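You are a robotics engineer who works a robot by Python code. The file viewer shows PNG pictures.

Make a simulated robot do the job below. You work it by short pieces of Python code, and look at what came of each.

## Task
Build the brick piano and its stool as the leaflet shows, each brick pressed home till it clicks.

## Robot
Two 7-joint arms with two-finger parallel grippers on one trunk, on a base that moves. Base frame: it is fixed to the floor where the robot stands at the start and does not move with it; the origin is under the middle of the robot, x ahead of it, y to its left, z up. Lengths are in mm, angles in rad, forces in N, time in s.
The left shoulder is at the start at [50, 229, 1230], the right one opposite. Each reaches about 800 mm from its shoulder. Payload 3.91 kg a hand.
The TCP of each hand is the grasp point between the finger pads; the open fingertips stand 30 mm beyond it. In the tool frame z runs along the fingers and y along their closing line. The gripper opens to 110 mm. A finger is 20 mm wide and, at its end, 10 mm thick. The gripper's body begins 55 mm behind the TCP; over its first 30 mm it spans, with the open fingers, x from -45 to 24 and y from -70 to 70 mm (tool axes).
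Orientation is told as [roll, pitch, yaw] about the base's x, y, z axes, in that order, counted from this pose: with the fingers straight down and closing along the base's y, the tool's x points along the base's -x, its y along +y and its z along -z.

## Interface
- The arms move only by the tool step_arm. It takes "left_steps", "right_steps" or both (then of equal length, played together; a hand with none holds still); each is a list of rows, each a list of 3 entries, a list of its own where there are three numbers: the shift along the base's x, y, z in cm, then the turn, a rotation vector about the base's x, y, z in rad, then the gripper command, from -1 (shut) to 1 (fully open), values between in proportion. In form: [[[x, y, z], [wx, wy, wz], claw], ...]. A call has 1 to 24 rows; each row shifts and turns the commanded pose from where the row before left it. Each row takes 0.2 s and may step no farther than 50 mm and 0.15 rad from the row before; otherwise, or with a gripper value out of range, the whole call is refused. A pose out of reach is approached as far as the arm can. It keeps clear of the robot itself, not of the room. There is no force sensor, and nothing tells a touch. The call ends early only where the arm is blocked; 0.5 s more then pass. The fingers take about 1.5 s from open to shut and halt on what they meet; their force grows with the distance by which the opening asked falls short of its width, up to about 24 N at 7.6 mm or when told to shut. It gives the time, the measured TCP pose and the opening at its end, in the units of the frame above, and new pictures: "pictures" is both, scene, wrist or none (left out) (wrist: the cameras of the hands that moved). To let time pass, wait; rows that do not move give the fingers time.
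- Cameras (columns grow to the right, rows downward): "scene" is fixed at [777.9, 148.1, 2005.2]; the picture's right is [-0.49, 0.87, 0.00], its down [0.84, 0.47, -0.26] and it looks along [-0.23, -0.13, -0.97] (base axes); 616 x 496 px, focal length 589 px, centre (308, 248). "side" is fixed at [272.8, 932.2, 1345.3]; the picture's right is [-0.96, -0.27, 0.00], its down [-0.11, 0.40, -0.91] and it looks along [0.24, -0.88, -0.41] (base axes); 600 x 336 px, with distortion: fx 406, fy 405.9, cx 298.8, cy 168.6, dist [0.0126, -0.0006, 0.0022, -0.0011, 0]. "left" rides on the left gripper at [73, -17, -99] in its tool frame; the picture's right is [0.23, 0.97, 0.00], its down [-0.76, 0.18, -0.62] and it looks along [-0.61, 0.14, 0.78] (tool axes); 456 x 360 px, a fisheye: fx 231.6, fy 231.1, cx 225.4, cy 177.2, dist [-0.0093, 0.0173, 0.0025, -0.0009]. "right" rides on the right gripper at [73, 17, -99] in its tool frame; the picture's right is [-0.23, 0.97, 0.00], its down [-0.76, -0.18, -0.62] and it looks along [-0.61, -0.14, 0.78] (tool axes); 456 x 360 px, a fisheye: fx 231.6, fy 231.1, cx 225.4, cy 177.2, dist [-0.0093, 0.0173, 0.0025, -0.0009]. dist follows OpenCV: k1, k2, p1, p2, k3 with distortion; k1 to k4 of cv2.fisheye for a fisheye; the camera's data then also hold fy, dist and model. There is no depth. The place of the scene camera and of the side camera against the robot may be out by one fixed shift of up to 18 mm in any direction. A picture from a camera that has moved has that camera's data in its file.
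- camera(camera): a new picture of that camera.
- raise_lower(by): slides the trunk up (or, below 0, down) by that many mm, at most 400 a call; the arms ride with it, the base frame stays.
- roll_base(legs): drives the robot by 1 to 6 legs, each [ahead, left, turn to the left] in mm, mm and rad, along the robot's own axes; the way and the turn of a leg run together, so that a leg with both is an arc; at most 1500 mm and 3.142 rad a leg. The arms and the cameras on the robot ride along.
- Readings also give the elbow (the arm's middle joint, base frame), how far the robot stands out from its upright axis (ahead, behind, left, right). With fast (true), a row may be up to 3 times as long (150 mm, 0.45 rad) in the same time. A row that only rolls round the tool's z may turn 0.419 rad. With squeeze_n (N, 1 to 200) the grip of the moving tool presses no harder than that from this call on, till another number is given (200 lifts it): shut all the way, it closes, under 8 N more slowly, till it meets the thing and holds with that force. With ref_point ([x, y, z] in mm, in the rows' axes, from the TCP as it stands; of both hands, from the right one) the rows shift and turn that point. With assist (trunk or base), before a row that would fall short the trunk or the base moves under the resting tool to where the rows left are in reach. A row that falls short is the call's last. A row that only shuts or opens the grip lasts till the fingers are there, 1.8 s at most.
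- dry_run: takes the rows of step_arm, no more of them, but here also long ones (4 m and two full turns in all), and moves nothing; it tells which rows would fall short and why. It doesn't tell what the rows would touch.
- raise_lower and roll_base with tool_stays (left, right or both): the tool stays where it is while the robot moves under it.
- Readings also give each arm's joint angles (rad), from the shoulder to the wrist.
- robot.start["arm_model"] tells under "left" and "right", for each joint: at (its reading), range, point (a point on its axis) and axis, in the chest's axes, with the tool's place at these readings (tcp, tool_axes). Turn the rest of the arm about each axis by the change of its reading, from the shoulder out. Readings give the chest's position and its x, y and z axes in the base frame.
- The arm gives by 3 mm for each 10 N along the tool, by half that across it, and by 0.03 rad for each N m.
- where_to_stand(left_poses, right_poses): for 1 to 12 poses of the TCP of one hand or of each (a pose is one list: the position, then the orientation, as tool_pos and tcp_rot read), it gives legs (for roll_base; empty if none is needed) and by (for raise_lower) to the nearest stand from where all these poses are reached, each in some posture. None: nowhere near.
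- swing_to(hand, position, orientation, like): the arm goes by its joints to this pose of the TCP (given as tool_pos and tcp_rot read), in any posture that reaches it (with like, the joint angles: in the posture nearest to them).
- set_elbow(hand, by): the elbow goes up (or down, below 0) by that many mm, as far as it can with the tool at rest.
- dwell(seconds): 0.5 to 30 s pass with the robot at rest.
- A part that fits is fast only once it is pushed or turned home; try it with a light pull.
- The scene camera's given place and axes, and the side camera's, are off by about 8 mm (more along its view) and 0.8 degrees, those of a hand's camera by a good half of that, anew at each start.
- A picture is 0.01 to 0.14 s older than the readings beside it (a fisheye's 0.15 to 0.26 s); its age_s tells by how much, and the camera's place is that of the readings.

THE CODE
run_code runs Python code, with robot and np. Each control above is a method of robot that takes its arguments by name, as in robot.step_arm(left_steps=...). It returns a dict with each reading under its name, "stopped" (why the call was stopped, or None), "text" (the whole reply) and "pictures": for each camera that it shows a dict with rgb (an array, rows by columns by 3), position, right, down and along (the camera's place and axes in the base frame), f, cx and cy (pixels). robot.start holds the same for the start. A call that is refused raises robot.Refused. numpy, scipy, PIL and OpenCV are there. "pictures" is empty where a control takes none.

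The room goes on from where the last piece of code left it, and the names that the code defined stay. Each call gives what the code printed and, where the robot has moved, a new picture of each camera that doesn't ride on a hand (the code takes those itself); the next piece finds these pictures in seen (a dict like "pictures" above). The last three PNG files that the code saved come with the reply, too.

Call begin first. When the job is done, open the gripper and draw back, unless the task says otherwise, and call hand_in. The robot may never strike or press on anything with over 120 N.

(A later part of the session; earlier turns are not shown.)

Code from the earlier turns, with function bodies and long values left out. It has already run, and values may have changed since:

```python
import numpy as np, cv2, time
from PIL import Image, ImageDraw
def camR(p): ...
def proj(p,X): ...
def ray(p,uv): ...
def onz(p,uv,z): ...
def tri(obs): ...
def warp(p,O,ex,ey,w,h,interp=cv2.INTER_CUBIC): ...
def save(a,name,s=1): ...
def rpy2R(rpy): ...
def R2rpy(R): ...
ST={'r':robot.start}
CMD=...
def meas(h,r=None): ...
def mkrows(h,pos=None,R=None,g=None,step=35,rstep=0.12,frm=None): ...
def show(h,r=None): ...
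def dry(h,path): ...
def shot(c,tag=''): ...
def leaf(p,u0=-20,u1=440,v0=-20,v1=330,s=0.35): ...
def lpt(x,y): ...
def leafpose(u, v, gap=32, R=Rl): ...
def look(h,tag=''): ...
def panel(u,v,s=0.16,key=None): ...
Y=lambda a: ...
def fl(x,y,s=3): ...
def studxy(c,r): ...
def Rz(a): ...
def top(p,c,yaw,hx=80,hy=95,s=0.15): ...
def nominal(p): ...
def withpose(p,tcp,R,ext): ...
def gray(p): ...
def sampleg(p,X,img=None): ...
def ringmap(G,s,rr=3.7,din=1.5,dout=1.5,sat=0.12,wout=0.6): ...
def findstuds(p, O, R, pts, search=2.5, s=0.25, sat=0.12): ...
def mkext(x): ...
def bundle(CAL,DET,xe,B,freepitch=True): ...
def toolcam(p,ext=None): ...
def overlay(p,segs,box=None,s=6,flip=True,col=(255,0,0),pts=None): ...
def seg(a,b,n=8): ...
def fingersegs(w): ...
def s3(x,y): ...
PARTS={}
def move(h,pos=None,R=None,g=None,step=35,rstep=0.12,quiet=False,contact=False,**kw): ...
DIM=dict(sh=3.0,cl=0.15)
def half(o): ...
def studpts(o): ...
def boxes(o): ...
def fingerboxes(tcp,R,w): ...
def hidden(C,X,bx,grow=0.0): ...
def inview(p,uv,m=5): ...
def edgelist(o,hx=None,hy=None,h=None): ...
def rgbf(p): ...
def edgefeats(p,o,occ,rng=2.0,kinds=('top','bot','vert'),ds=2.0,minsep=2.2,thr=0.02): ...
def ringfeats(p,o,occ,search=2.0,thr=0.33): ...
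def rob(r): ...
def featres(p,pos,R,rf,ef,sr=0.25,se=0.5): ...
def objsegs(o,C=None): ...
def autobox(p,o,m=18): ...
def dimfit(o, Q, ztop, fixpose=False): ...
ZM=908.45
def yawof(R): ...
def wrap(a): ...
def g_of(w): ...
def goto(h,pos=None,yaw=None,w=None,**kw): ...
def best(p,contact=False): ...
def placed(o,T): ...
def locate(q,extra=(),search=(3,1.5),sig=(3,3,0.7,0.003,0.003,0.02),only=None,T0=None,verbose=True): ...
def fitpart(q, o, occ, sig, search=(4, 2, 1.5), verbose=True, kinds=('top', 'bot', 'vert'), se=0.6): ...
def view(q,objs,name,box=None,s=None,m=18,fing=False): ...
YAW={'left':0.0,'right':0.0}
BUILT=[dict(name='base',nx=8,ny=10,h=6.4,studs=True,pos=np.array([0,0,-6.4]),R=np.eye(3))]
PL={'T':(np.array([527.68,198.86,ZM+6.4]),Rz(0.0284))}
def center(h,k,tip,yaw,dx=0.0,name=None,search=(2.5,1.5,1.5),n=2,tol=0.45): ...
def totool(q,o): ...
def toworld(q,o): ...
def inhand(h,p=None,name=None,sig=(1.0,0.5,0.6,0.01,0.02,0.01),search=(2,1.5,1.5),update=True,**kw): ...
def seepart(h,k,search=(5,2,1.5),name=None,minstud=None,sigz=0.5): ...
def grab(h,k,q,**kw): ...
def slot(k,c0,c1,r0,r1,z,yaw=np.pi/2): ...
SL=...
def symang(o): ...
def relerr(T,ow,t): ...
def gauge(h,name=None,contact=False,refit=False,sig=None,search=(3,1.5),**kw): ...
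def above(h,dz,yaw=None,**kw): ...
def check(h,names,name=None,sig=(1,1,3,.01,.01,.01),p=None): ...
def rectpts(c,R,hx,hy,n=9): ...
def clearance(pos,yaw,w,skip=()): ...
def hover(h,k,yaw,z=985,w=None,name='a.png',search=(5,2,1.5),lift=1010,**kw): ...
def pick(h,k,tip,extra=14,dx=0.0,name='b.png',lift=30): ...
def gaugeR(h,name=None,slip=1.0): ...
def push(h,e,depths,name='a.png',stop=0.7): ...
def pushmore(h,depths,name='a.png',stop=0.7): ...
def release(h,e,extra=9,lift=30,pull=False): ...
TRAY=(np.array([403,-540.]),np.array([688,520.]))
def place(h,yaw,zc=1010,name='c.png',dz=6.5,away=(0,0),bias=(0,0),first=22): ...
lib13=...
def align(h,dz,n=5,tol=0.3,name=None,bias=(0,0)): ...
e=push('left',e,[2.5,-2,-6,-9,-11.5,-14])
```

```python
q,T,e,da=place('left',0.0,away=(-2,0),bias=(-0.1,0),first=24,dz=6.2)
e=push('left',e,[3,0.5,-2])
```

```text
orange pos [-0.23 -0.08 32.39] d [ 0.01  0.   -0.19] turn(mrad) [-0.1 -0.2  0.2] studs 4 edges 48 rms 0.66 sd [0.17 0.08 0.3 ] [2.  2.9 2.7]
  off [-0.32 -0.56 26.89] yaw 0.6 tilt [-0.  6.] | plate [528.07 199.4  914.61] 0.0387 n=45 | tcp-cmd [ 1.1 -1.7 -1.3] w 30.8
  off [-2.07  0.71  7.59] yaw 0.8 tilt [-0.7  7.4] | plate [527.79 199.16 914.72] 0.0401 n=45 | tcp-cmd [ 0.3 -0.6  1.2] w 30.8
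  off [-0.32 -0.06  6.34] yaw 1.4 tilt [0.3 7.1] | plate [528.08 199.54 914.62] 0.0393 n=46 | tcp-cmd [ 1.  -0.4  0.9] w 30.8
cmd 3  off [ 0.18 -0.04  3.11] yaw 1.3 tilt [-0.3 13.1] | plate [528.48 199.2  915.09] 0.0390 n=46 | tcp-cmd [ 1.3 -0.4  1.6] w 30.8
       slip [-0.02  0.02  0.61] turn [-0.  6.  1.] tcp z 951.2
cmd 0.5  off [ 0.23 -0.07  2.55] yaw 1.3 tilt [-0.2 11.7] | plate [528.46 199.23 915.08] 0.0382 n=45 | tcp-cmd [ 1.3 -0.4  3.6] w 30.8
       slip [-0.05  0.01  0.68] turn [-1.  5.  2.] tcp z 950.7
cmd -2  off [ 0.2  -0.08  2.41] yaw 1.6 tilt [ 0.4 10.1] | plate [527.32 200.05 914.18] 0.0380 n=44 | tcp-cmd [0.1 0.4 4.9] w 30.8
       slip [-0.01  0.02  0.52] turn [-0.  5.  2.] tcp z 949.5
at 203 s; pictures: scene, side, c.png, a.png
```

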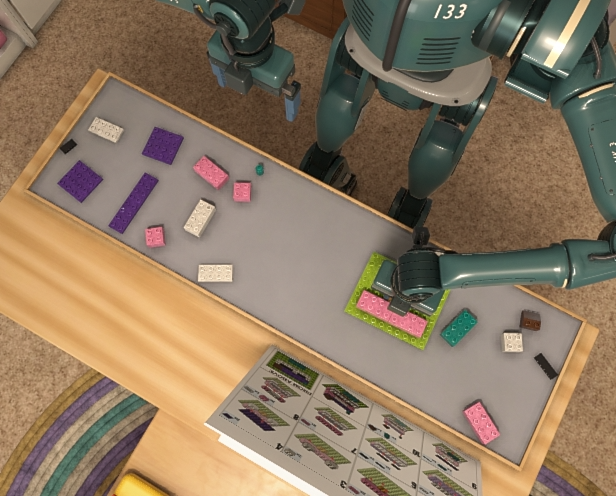

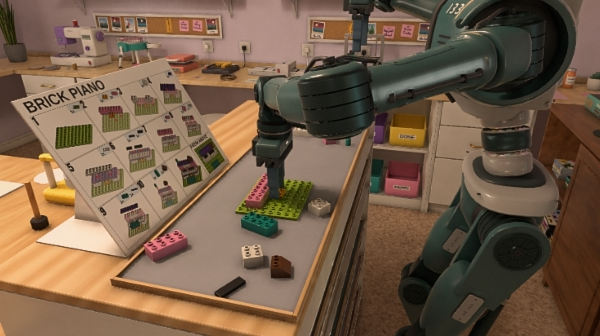

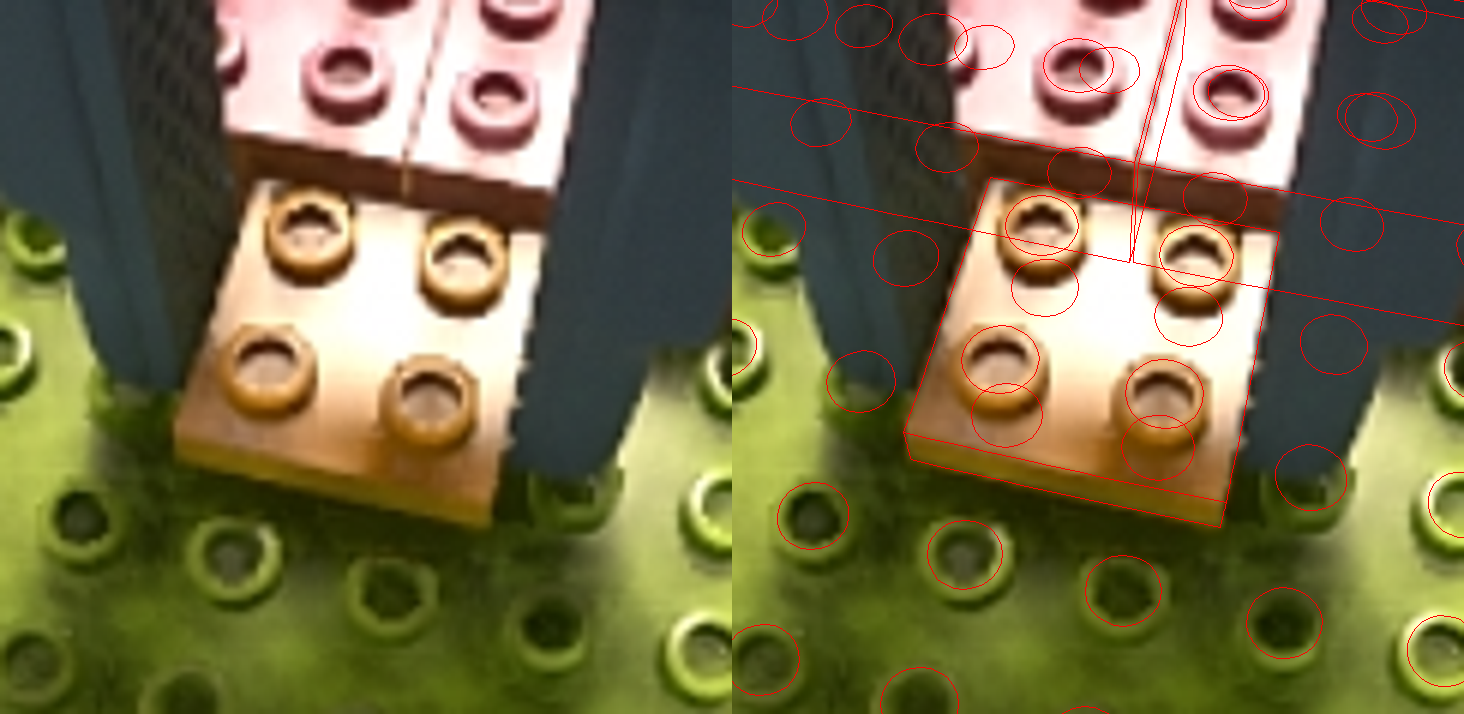

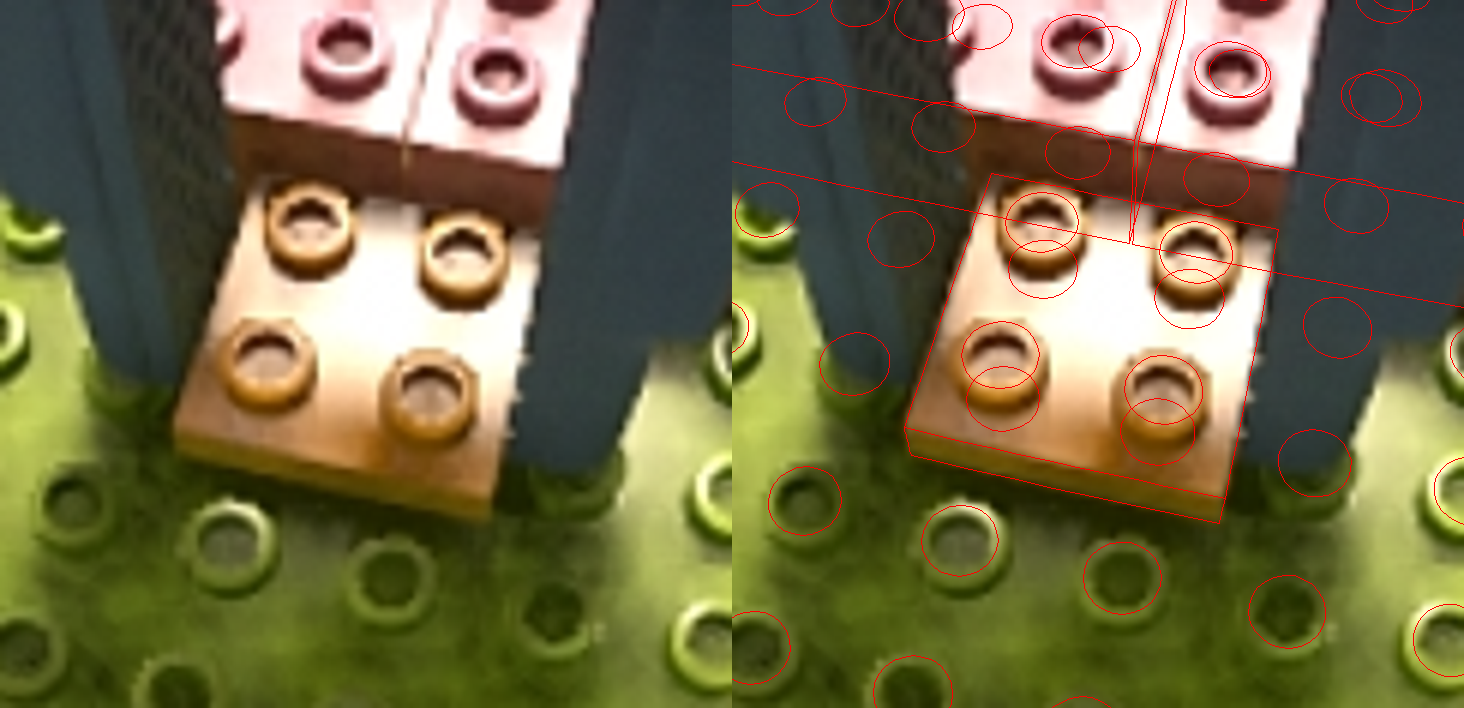

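```python
lib14=r'''
TIP=30.4
def tcprel(h,k,contact=False,name=None):
    p=look(h,'press'); q=best(p,contact); others=[o['name'] for o in BUILT if o['name']!=k]
    T,n=locate(q,only=others,sig=(3,3,2.5 if contact else .7,.003,.003,.02),verbose=False)
    if n<8: save(q['rgb'][::-1,::-1],'lost.png',2); raise RuntimeError('plate not seen')
    return q,T,T[1].T@(q['tcp']-T[0]),n
def press(h,k,yaw,depths,off=(0,0),w=0,name='c.png',stop=0.6,top=None,up=14,lift=30):
    t=SL[k]; top=(t['h']+(DIM['sh'] if t['studs'] else 0)) if top is None else top
    want=t['pos']+[off[0],off[1],top+TIP]; T=PL['T']; a=yaw+yawof(T[1])
    P=T[0]+T[1]@want; c=CMD[h][0]
    if c[2]<P[2]+up-0.5: move(h,[c[0],c[1],P[2]+up],quiet=True,step=10)
    goto(h,[P[0],P[1],CMD[h][0][2]],a,quiet=True); goto(h,w=w,quiet=True)
    move(h,P+[0,0,9],step=8,quiet=True)
    for i in range(3):
        q,T,r,n=tcprel(h,k); e=r-want; print('  over',e.round(2),n)
        if np.abs(e[:2]).max()<0.6: break
        move(h,CMD[h][0]-T[1]@[e[0]*.8,e[1]*.8,0],quiet=True)
    z0=CMD[h][0][2]-e[2]; ST['z0']=z0; home=False
    for d in depths:
        P=CMD[h][0].copy(); P[2]=z0+d; move(h,P,step=2.0,contact=True,quiet=True)
        q,T,r,n=tcprel(h,k,True); e=r-want; dz=q['tcp'][2]-P[2]
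        print(f"cmd {d} tip off {e.round(2)} n={n} tcp z {q['tcp'][2]} force~{dz/0.3:.0f}N w {q['w']}")
        if home: break
        if e[2]<stop and d<-2: home=True; print('HOME'); break
        if dz>28: break
    view(q,[placed(SL[k],T)],name,m=30)
    P=CMD[h][0].copy(); P[2]=z0+6; move(h,P,step=4,contact=True,quiet=True)
    move(h,P+[0,0,lift-6],step=10,quiet=True)
    return home
'''
open('lib14.py','w').write(lib14); exec(lib14)
release('left',e,lift=22)
goto('left',w=70,quiet=True)
q,T,F=check('left',['orange'],'a.png',sig=(0.3,0.3,3,.03,.03,.02))
press('left','orange',0,[2,-1,-3.5,-6,-8.5,-11])
goto('left',w=70,quiet=True)
q,T,F=check('left',['orange'],'b.png',sig=(0.3,0.3,3,.01,.01,.01))
```

```text
plate [527.55 199.75 914.43] yaw 0.0343 tilt [-0.2 -2.4] studs 50 rms 0.13px
  CHECK orange off [ 0.05 -0.16  2.85] yaw -3.1 tilt [-10.3   5.7] studs 4 edges 30 sdz 0.54
  over [ 0.87  0.11 10.04] 51
  over [-0.03 -0.35 10.1 ] 51
cmd 2 tip off [-0.29 -0.58  1.98] n=51 tcp z 958.6 force~5N w 0.1
cmd -1 tip off [-0.34 -0.58  1.94] n=51 tcp z 958.6 force~15N w 0.1
cmd -3.5 tip off [-0.32 -0.63  1.88] n=51 tcp z 958.6 force~23N w 0.1
cmd -6 tip off [-0.31 -0.65 -0.71] n=51 tcp z 955.3 force~21N w 0.1
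HOME
  plate [527.54 199.37 913.56] yaw 0.0343 tilt [-0.6 -2.2] studs 51 rms 0.13px
  CHECK orange off [ 0.13  0.02 -0.18] yaw -3.6 tilt [0.3 2.8] studs 4 edges 44 sdz 0.53
at 219 s; pictures: scene, side, a.png, c.png, b.png
```

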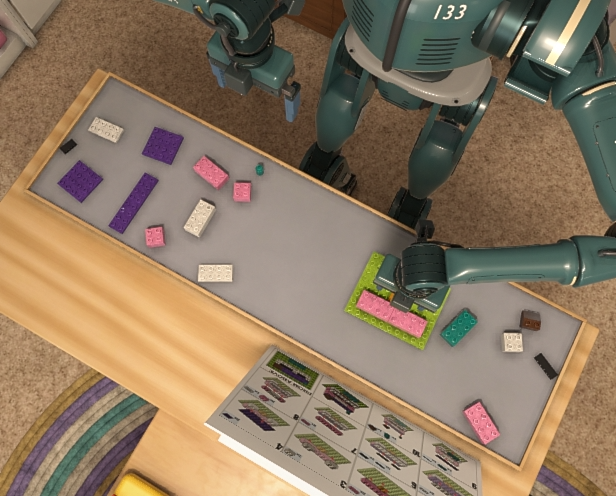

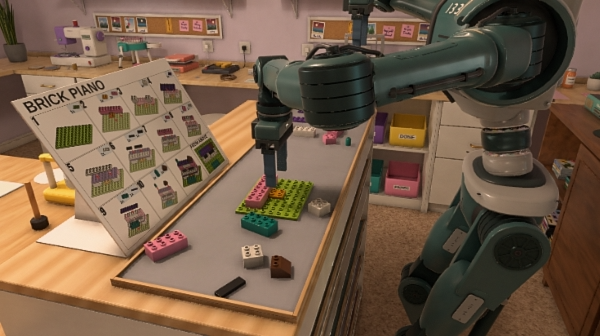

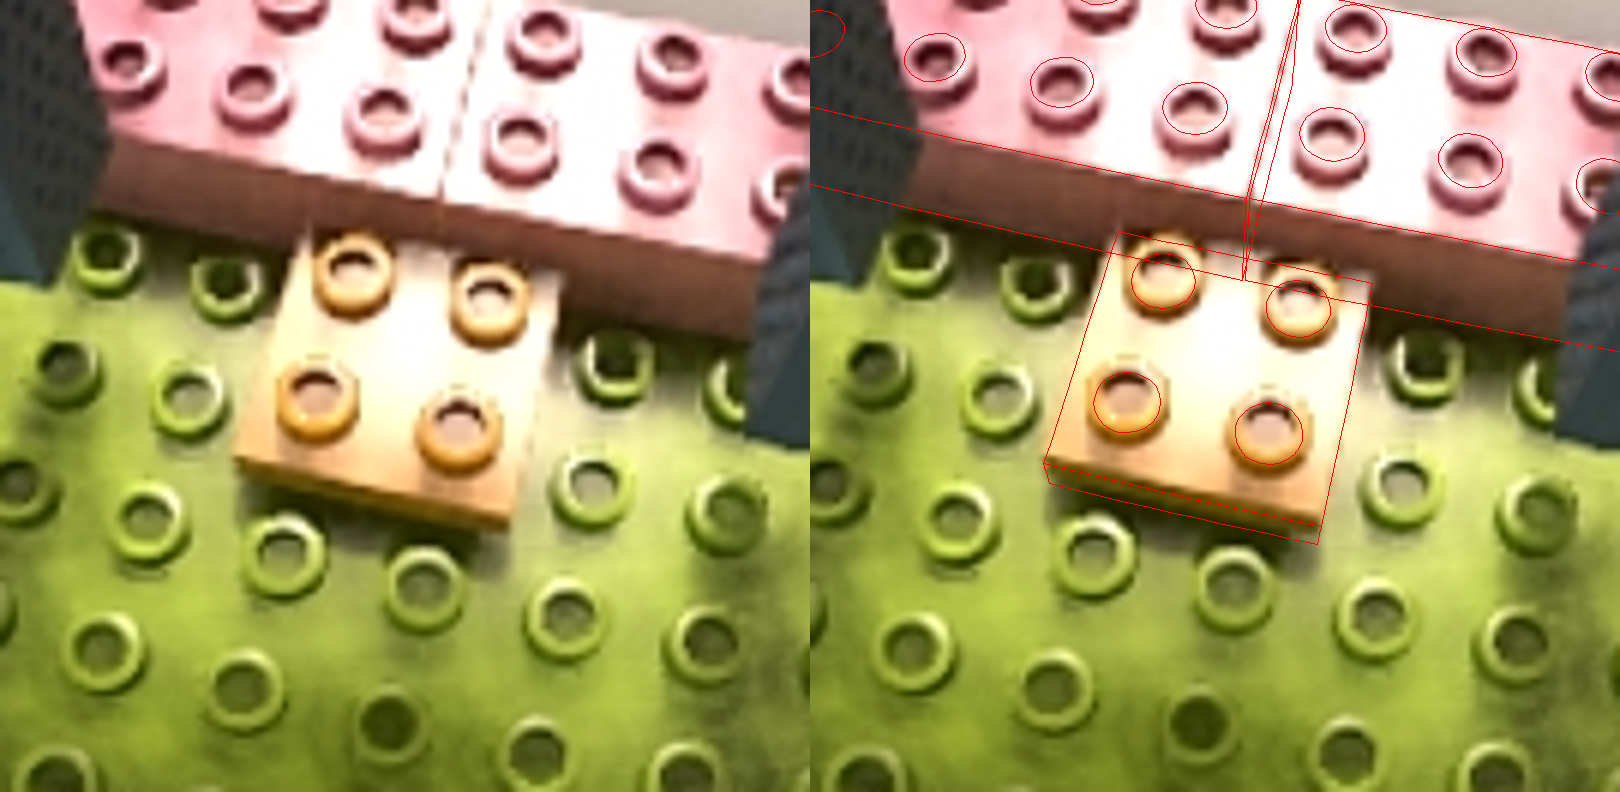

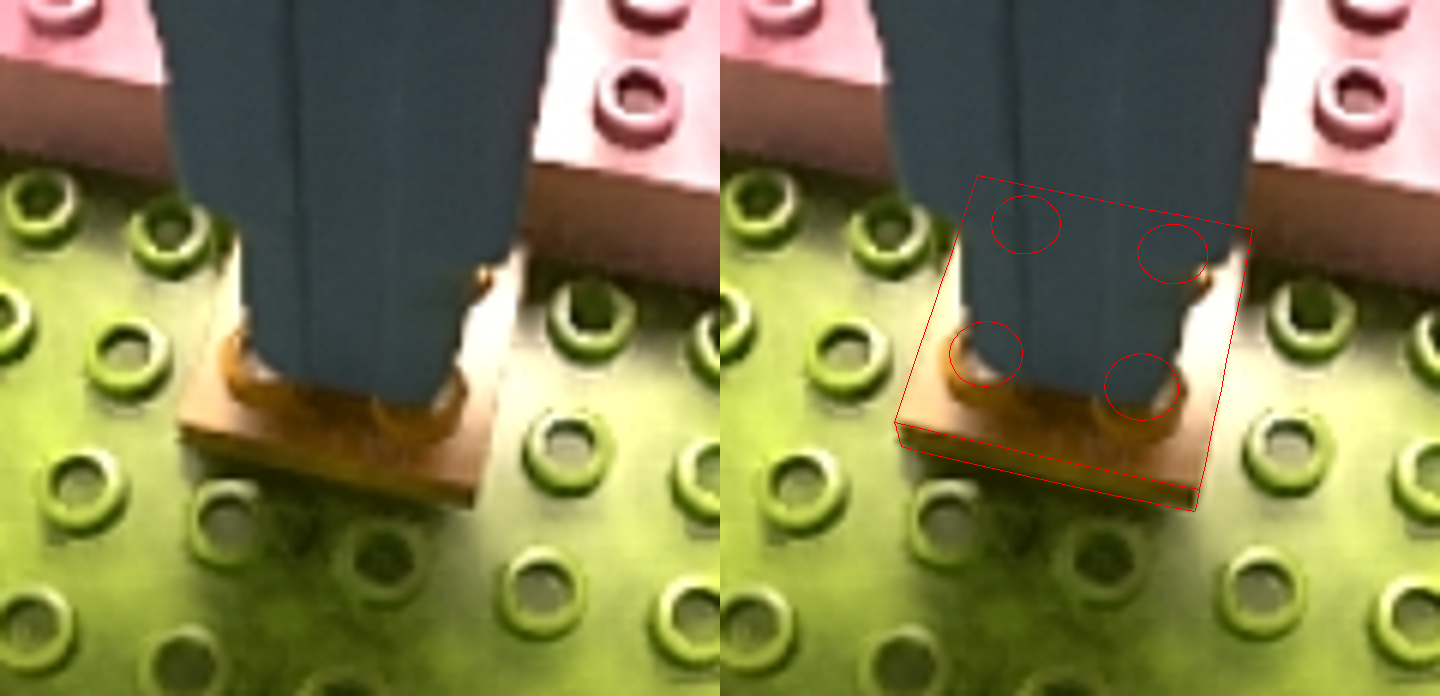

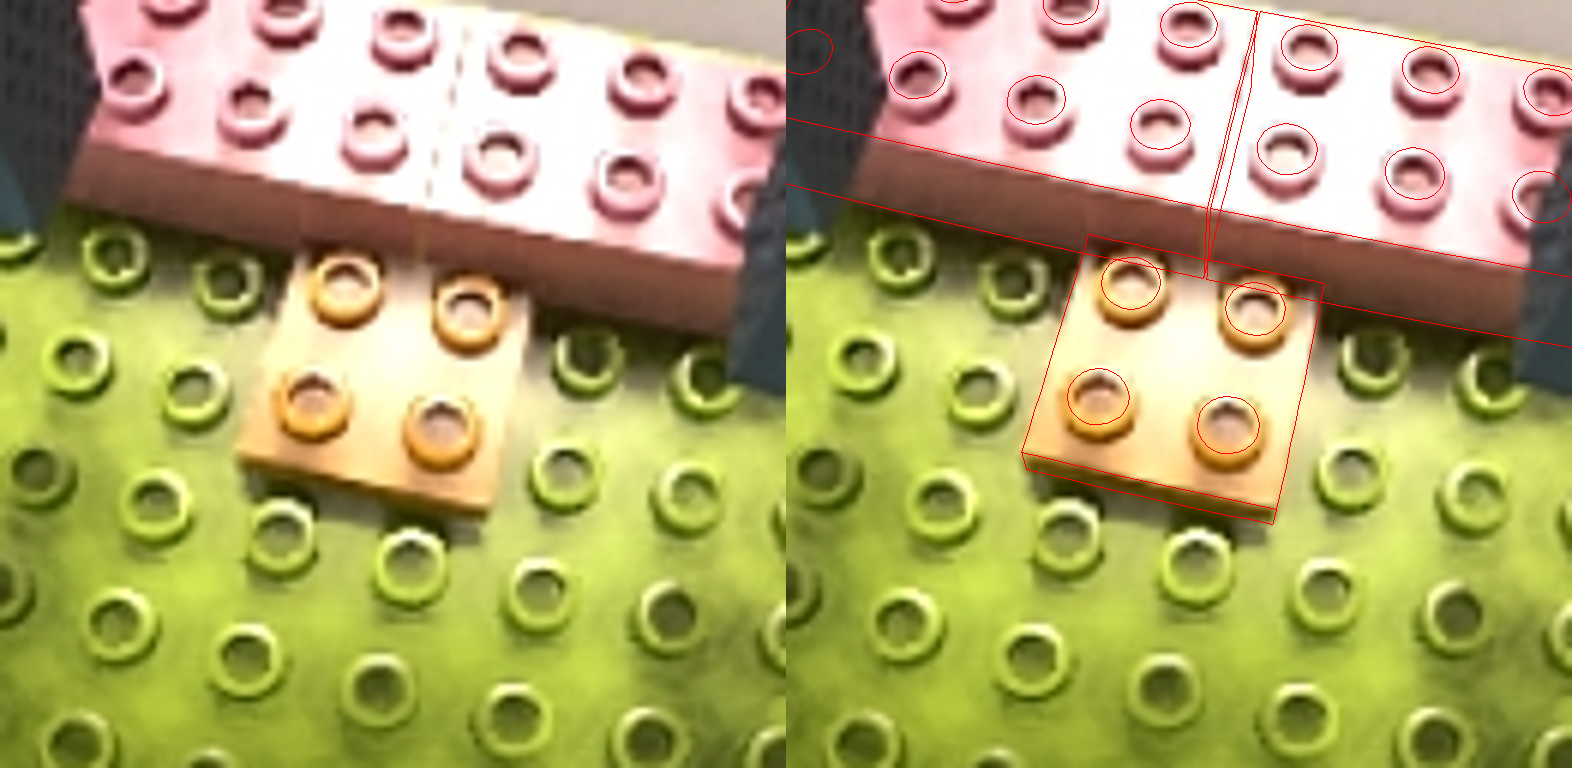

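```python
PARTS['white1']['pos'][:2]=[427.06,231.35]; PARTS['white1']['R']=Rz(2.62)
q,f=hover('left','white1',-0.52,z=980,lift=995)
o=PARTS['white1']
im=top(q,[430,231,ZM],0,hx=60,hy=70,s=0.15)
pil=Image.fromarray(im); d=ImageDraw.Draw(pil)
for x in (380,390,400,410): yy=(490-x)/0.15; d.line([0,yy,200,yy],fill=(255,0,0)); d.text((205,yy-5),str(x),fill=(255,0,0))
pil.save('b.png')
```

```text
white1 pos [426.1  231.76 908.97] d [-0.97  0.4   0.52] turn(mrad) [ 0.7 -0.3  2.9] studs 4 edges 93 rms 0.44 sd [0.16 0.08 0.33] [2.9 2.8 4.8]
  clearance [(-1.9, 'rim'), (10.7, 'base')]
at 222 s; pictures: scene, side, a.png, b.png
```

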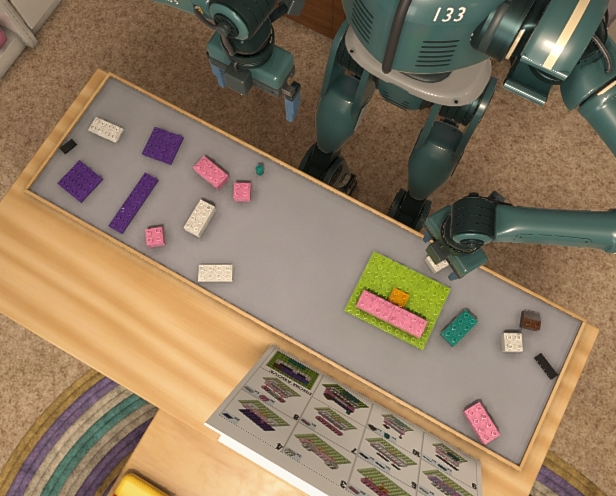

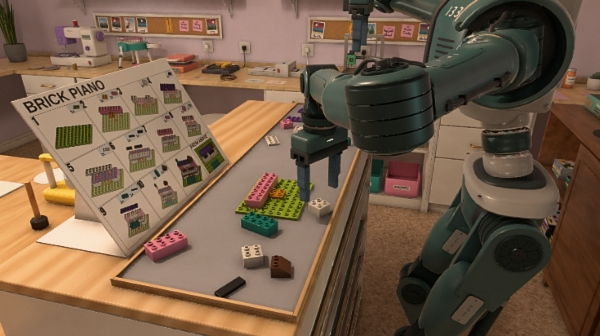

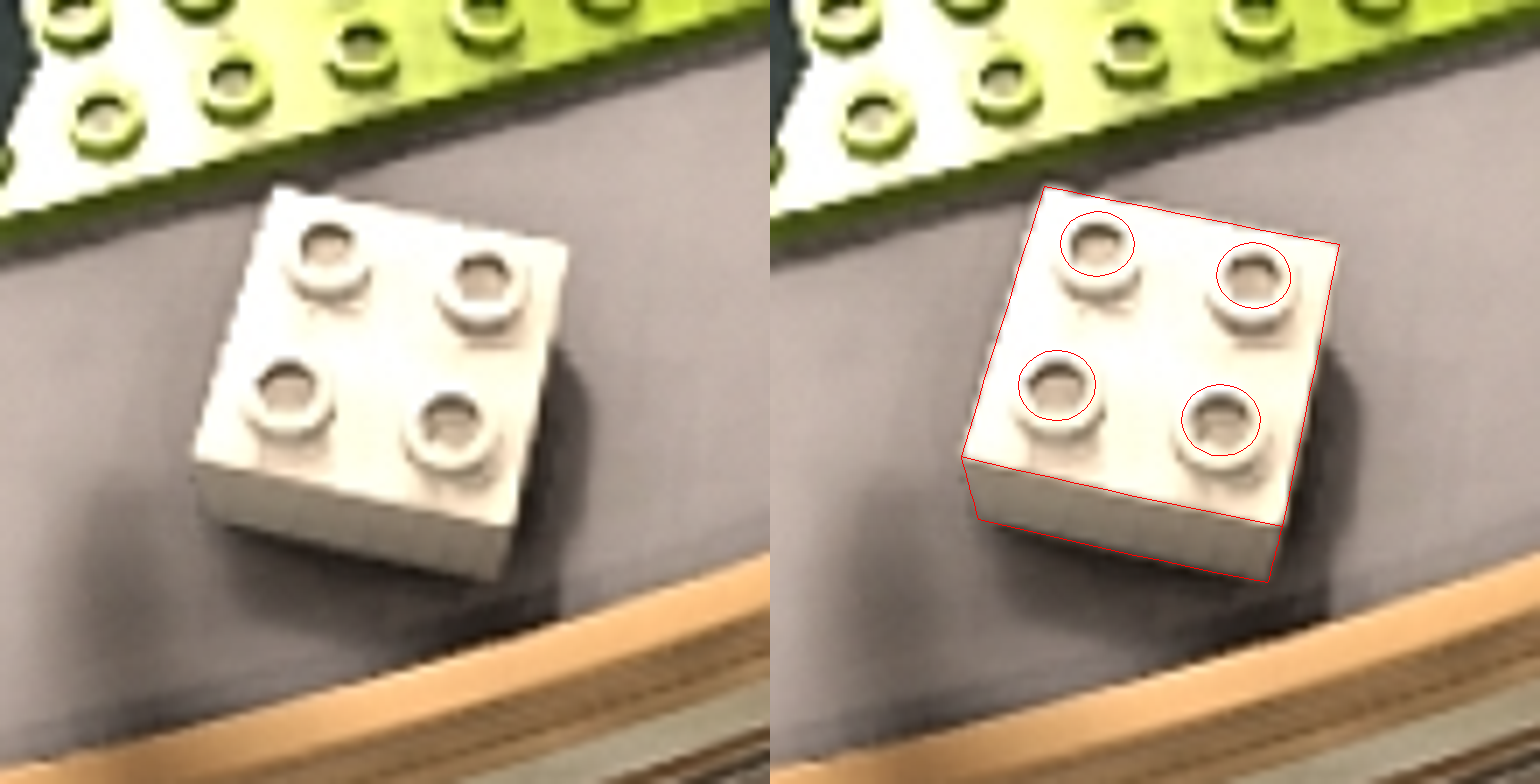

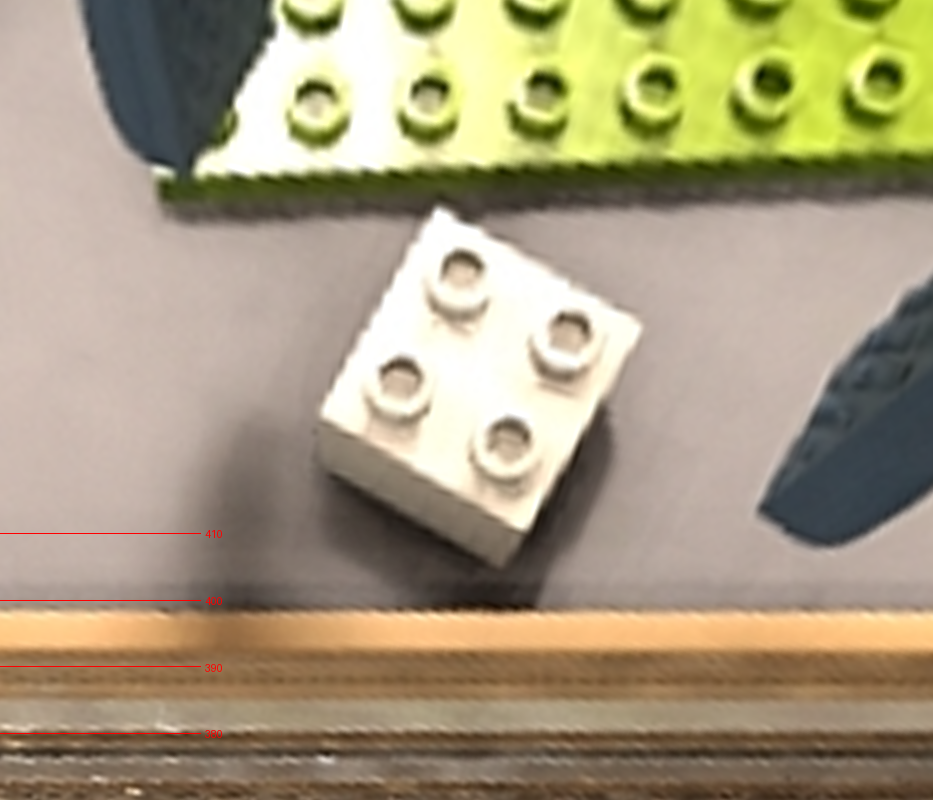

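```python
TRAY[0][0]=398
f=pick('left','white1',9,extra=12)
q,T,e,da=place('left',0.0,away=(-2,0),bias=(-0.1,0),first=24,dz=6.2)
e=push('left',e,[2.5,-1,-4,-6.5,-9])
```

```text
white1 pos [426.21 232.1  908.22] d [ 0.12  0.35 -0.23] turn(mrad) [-0.5  0.   4.7] studs 4 edges 93 rms 0.32 sd [0.16 0.07 0.3 ] [2.8 2.8 4.6]
  white1 pos [427.1  231.66 907.92] d [ 0.89 -0.44 -0.53] turn(mrad) [ 0.3 -0.1 -3.3] studs 4 edges 93 rms 0.38 sd [0.15 0.07 0.25] [2.8 2.8 4.3]
  corr [ 0.52 -0.05 -0.99] -0.0009
  white1 pos [427.18 231.85 908.22] d [ 0.07  0.19 -0.23] turn(mrad) [-0.6 -0.8  0.8] studs 4 edges 93 rms 0.34 sd [0.15 0.07 0.24] [2.8 2.8 4.2]
  corr [ 0.45 -0.07  0.31] 0.0003
left t=226.7 pos=[426.8 231.1 947.4] rot=[-0.002, 0.003, -0.518] w=30.6 err=[ 0.1 -1.3  0.8] rerr=[-0.     0.004 -0.003] stop=None
  white1 pos [-0.61 -0.05 38.88] d [-0.14  0.    0.19] turn(mrad) [ 5.6 -2.3  7.8] studs 4 edges 51 rms 0.50 sd [0.29 0.24 0.43] [15.7  7.9  8.1]
  white1 pos [-5.000e-01  3.000e-02  3.876e+01] d [-0.05  0.03  0.07] turn(mrad) [ 0.1 -0.2  1.2] studs 4 edges 62 rms 0.49 sd [0.2  0.07 0.33] [1.9 2.8 3.1]
  white1 pos [-5.200e-01 -3.000e-02  3.861e+01] d [-0.01 -0.06 -0.16] turn(mrad) [ 0.1 -0.8  0.4] studs 4 edges 61 rms 0.53 sd [0.15 0.07 0.25] [1.9 2.8 2.6]
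  off [ 0.29 -0.71 28.13] yaw -7.9 tilt [-2.3  4.8] | plate [527.1  199.71 914.25] 0.0373 n=52 | tcp-cmd [-0.5 -1.2  1.4] w 30.6
  off [-2.03 -0.22  6.69] yaw -0.0 tilt [-2.4  6.1] | plate [527.29 199.85 914.34] 0.0380 n=53 | tcp-cmd [-0.1 -1.1  1.5] w 30.6
  off [-1.1   0.43  5.85] yaw 0.5 tilt [-2.5  5.4] | plate [527.45 200.1  914.53] 0.0369 n=53 | tcp-cmd [-1.7  0.8  0.6] w 30.6
  off [ 0.27 -0.12  5.73] yaw 0.0 tilt [-3.2  5.4] | plate [527.08 199.37 914.43] 0.0372 n=53 | tcp-cmd [-0.9 -1.7 -0.4] w 30.6
  off [ 0.22 -0.15  6.78] yaw 0.2 tilt [-2.5  5.2] | plate [527.29 199.64 914.12] 0.0370 n=51 | tcp-cmd [ 0.2 -1.2  0.6] w 30.6
cmd 2.5  off [ 0.03 -0.16  3.59] yaw 0.9 tilt [-2.7  7.9] | plate [528.3  198.58 914.7 ] 0.0336 n=53 | tcp-cmd [ 1.2 -1.5  1.9] w 30.6
       slip [ 0.06 -0.04 -0.06] turn [ 0.  2. -0.] tcp z 957.0
cmd -1  off [ 0.04 -0.15  3.3 ] yaw 0.6 tilt [-2.1  5.8] | plate [528.39 198.47 914.75] 0.0337 n=53 | tcp-cmd [ 1.2 -1.6  5.1] w 30.6
       slip [ 0.04 -0.04 -0.08] turn [0. 2. 0.] tcp z 956.7
cmd -4  off [ 0.11 -0.16  0.64] yaw 0.4 tilt [-1.8  7.3] | plate [527.34 198.99 914.07] 0.0338 n=53 | tcp-cmd [ 0.2 -1.1  5. ] w 30.6
       slip [ 0.01 -0.02  0.18] turn [0. 3. 0.] tcp z 953.6
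HOME
at 241 s; pictures: scene, side, b.png, c.png, a.png
```

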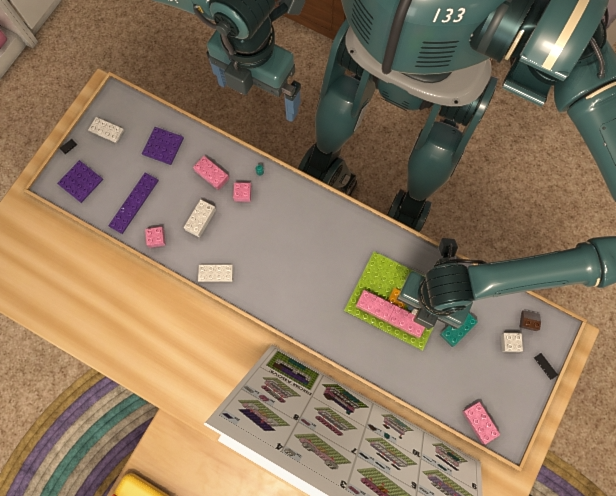

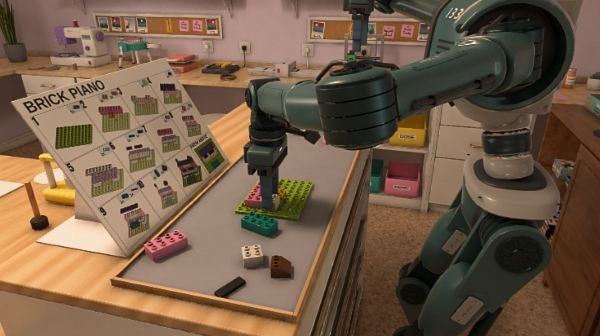

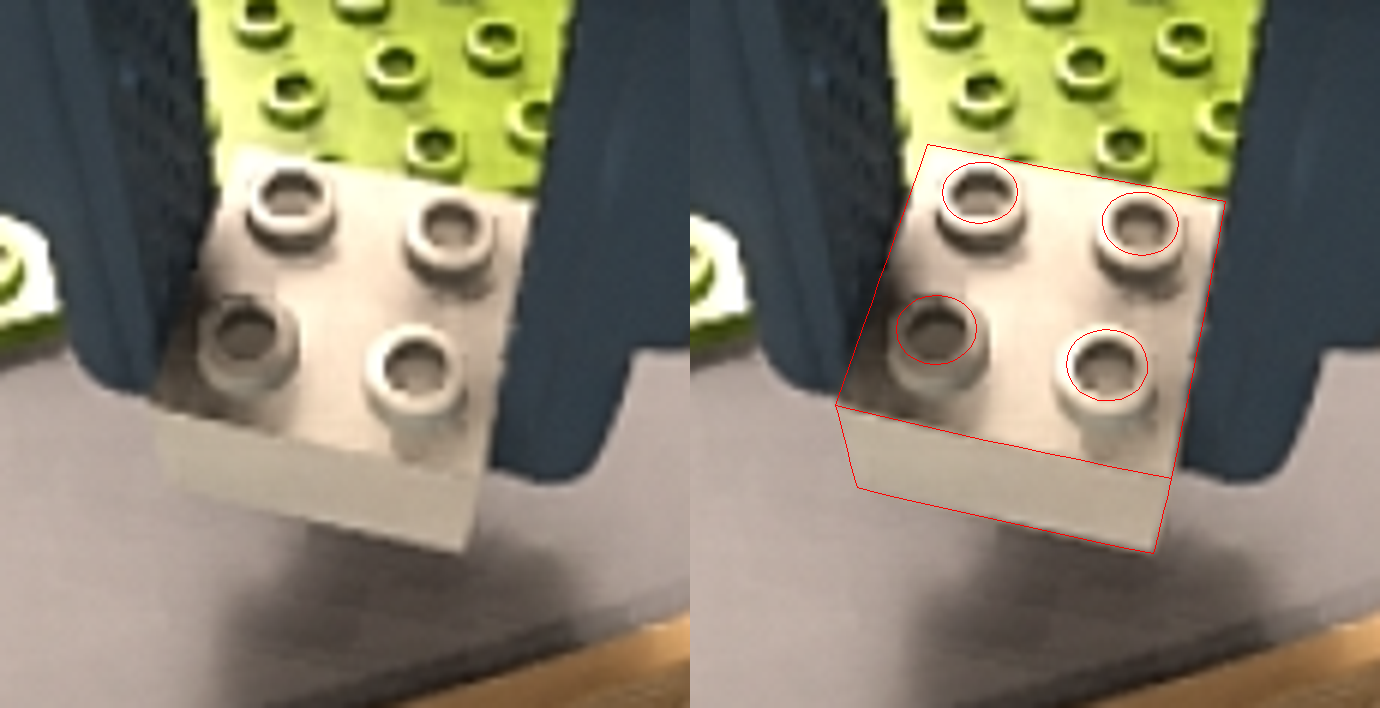

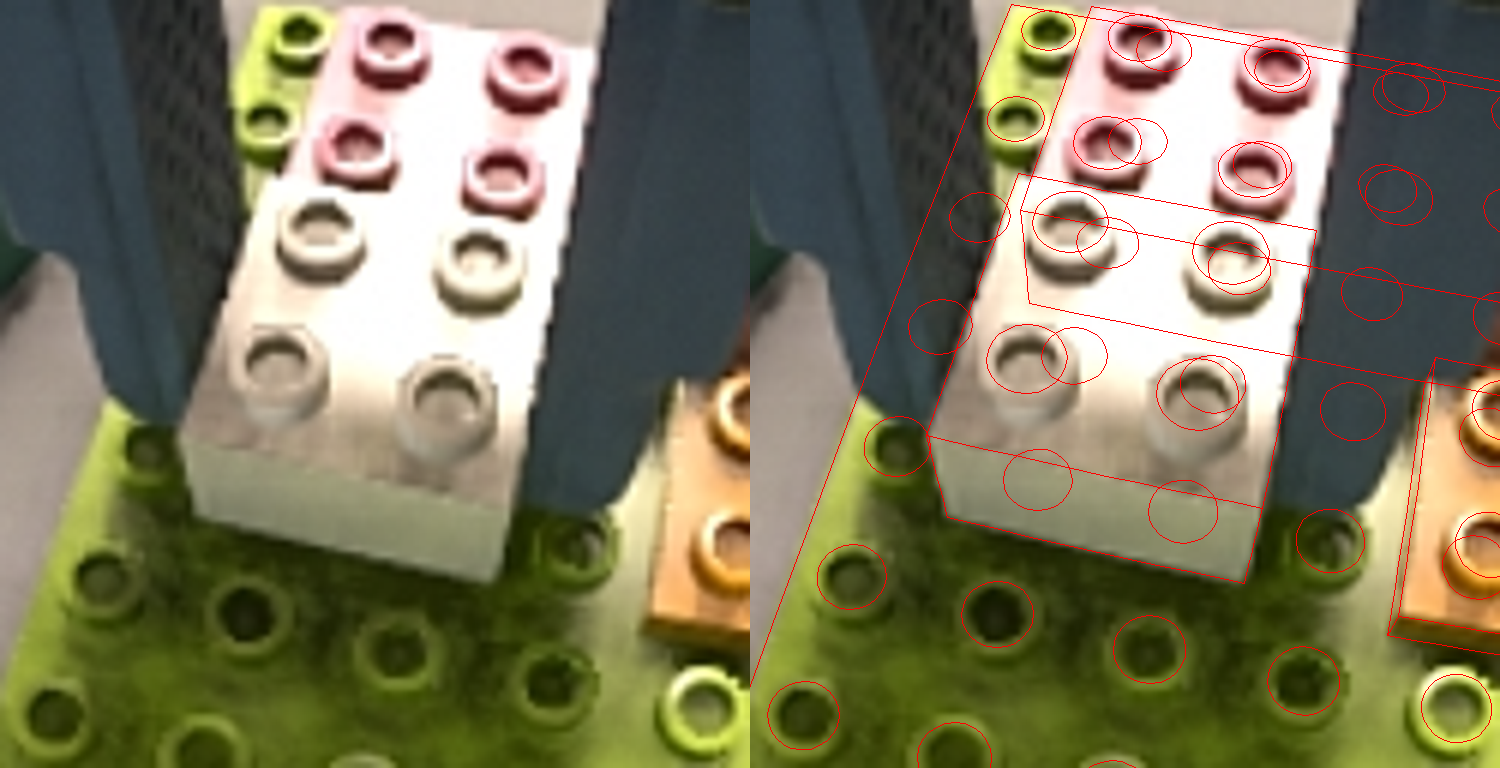

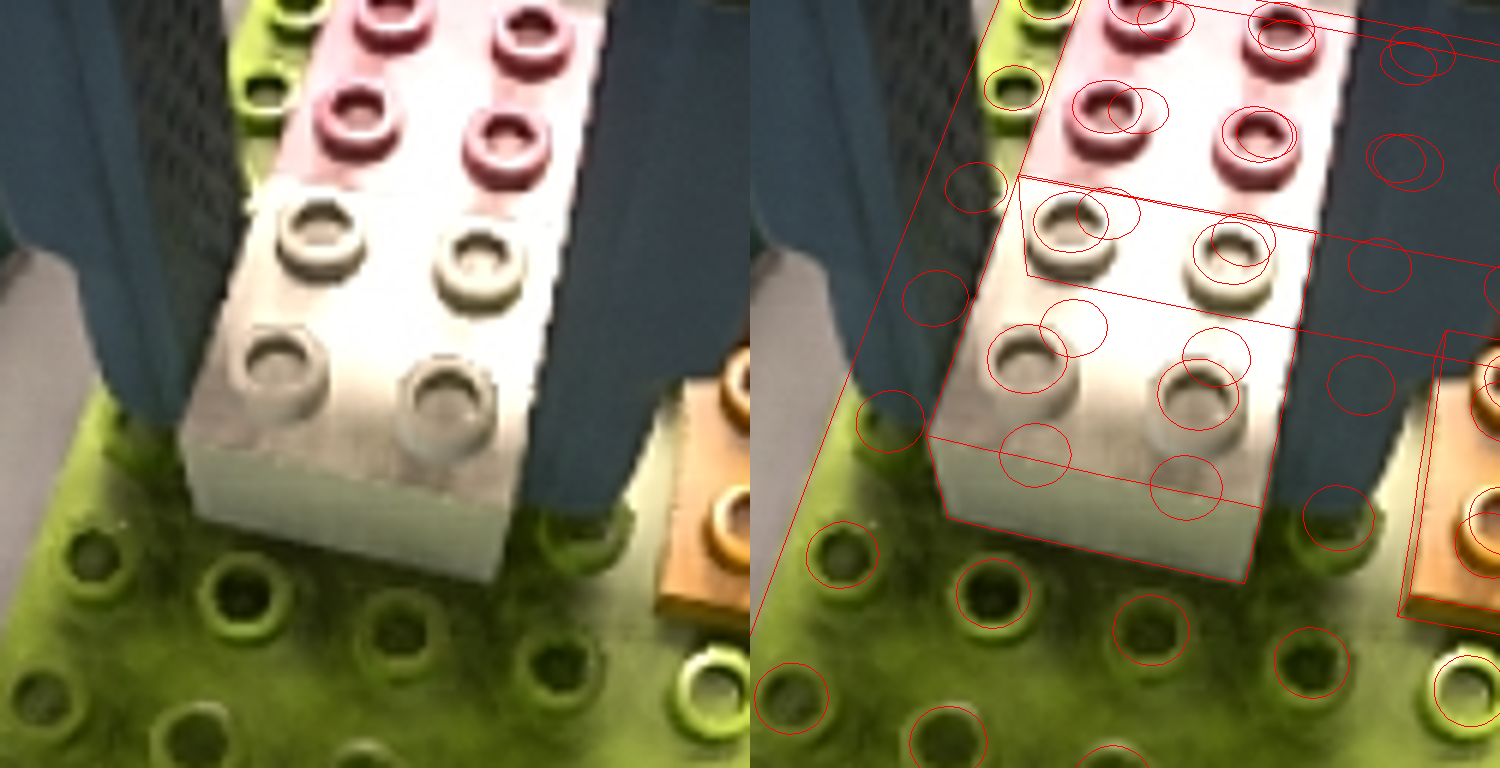

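```python
e=pushmore('left',[-8.5])
release('left',e,extra=7,pull=True)
goto('left',w=70,quiet=True)
q,T,F=check('left',['white1'],None,sig=(0.3,0.3,3,.01,.01,.01))
q,f=hover('left','white2',0.5,z=980,lift=1000)
f=pick('left','white2',9)
q,T,e,da=place('left',0.0,away=(-2,0),bias=(-0.1,0),first=24,dz=6.2,name=None)
e=push('left',e,[2.5,-1,-4,-8.5],name='c.png',stop=0.3)
```

```text
cmd -8.5  off [ 0.14 -0.14 -0.17] yaw 0.7 tilt [-4.   7.9] | plate [527.74 198.31 914.97] 0.0339 n=53 | tcp-cmd [ 0.6 -1.7  9.8] w 30.6
       slip [-0.01 -0.    0.39] turn [ 1.  4. -0.] tcp z 953.9
HOME
pull  off [ 0.1  -0.16 -0.03] yaw 1.2 tilt [-4.2  7.5] | plate [525.87 197.88 916.54] 0.0338 n=53 | tcp-cmd [-1.2 -2.2  1. ] w 30.6
       slip [ 0.01 -0.03  0.28] turn [ 1.  3. -1.] tcp z 955.6
  plate [527.15 199.43 914.29] yaw 0.0349 tilt [ 3.2 -1.2] studs 56 rms 0.14px
  CHECK white1 off [-0.1  -0.18  0.58] yaw 0.5 tilt [-1.1 -2.4] studs 4 edges 45 sdz 0.43
  white2 pos [498.65 416.07 908.32] d [ 1.34 -0.85 -0.13] turn(mrad) [  0.1  -0.4 -25.1] studs 4 edges 93 rms 0.26 sd [0.13 0.12 0.32] [2.9 2.8 4.8]
  clearance [(14.5, 'slope'), (18.2, 'tile3')]
  white2 pos [498.05 415.61 908.38] d [-0.61 -0.46 -0.07] turn(mrad) [ 0.9 -0.9 -2.6] studs 4 edges 93 rms 0.31 sd [0.12 0.11 0.3 ] [2.9 2.8 4.5]
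  white2 pos [498.32 416.04 908.07] d [ 0.26  0.42 -0.38] turn(mrad) [ 0.5 -0.5  3.7] studs 4 edges 93 rms 0.31 sd [0.12 0.11 0.25] [2.8 2.7 4.1]
  corr [ 0.87  0.35 -0.29] 0.0079
  white2 pos [498.64 415.94 908.26] d [ 0.32 -0.11 -0.19] turn(mrad) [ 1.  -0.5 -3.2] studs 4 edges 93 rms 0.27 sd [0.12 0.11 0.25] [2.8 2.7 4.1]
  corr [-0.01 -0.12 -0.53] -0.0032
  white2 pos [498.84 416.14 908.18] d [ 0.19  0.2  -0.27] turn(mrad) [ 0.8 -0.2 -1.2] studs 4 edges 93 rms 0.33 sd [0.12 0.11 0.25] [2.8 2.7 4.2]
  corr [ 0.03 -0.04  0.55] -0.0032
left t=257.2 pos=[499.  413.9 947.8] rot=[0.002, 0.003, 0.487] w=30.7 err=[-0.  -2.8  0.5] rerr=[ 0.     0.004 -0.001] stop=None
  white2 pos [ 0.04 -0.24 39.63] d [ 0.1  -0.21  1.18] turn(mrad) [3.7 5.  0.8] studs 4 edges 60 rms 0.42 sd [0.25 0.16 0.38] [11.8  7.3  7.9]
  white2 pos [ 0.   -0.14 39.56] d [ 0.1  -0.14  1.11] turn(mrad) [-0.1  0.7 -0.5] studs 4 edges 61 rms 0.45 sd [0.18 0.08 0.3 ] [1.9 2.8 3.2]
  white2 pos [-0.06 -0.04 39.3 ] d [-0.04  0.09 -0.26] turn(mrad) [-0.2 -1.7  1.2] studs 4 edges 58 rms 0.65 sd [0.16 0.07 0.27] [1.9 2.8 2.6]
  off [-1.09 -0.84 27.66] yaw -3.9 tilt [ 2.4 -0.1] | plate [527.79 199.26 914.5 ] 0.0344 n=47 | tcp-cmd [-1.2 -2.7  0.4] w 30.7
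  off [-1.53  0.56  6.08] yaw 5.5 tilt [1.7 2.8] | plate [527.83 199.59 914.52] 0.0319 n=47 | tcp-cmd [-0.2 -0.7 -1.4] w 30.7
  off [-0.06  0.14  7.4 ] yaw -3.4 tilt [1.2 1.4] | plate [527.43 199.82 914.2 ] 0.0337 n=46 | tcp-cmd [-0.5 -0.2  1. ] w 30.7
  off [-0.1   0.09  6.17] yaw -3.5 tilt [2.2 2.5] | plate [527.06 199.37 914.09] 0.0348 n=48 | tcp-cmd [-1.3 -1.2  0.5] w 30.7
cmd 2.5  off [ 0.02 -0.05  3.75] yaw -0.9 tilt [2.7 0.9] | plate [527.49 198.8  915.27] 0.0303 n=48 | tcp-cmd [ 0.  -1.2  2.2] w 30.7
       slip [ 0.17 -0.1  -0.31] turn [ 0. -1. -1.] tcp z 958.0
cmd -1  off [ 0.03 -0.1   3.27] yaw -1.5 tilt [2.4 0.5] | plate [527.67 198.71 915.1 ] 0.0295 n=48 | tcp-cmd [ 0.  -1.3  5.2] w 30.7
       slip [ 0.14 -0.1  -0.18] turn [ 0.  0. -1.] tcp z 957.5
cmd -4  off [ 0.08 -0.09  0.08] yaw -0.8 tilt [3.9 5.9] | plate [527.8  199.9  914.35] 0.0299 n=48 | tcp-cmd [ 0.2 -0.2  4.7] w 30.7
       slip [ 0.09 -0.08  0.25] turn [ 1.  5. -2.] tcp z 954.0
HOME
at 271 s; pictures: scene, side, a.png, b.png, c.png
```

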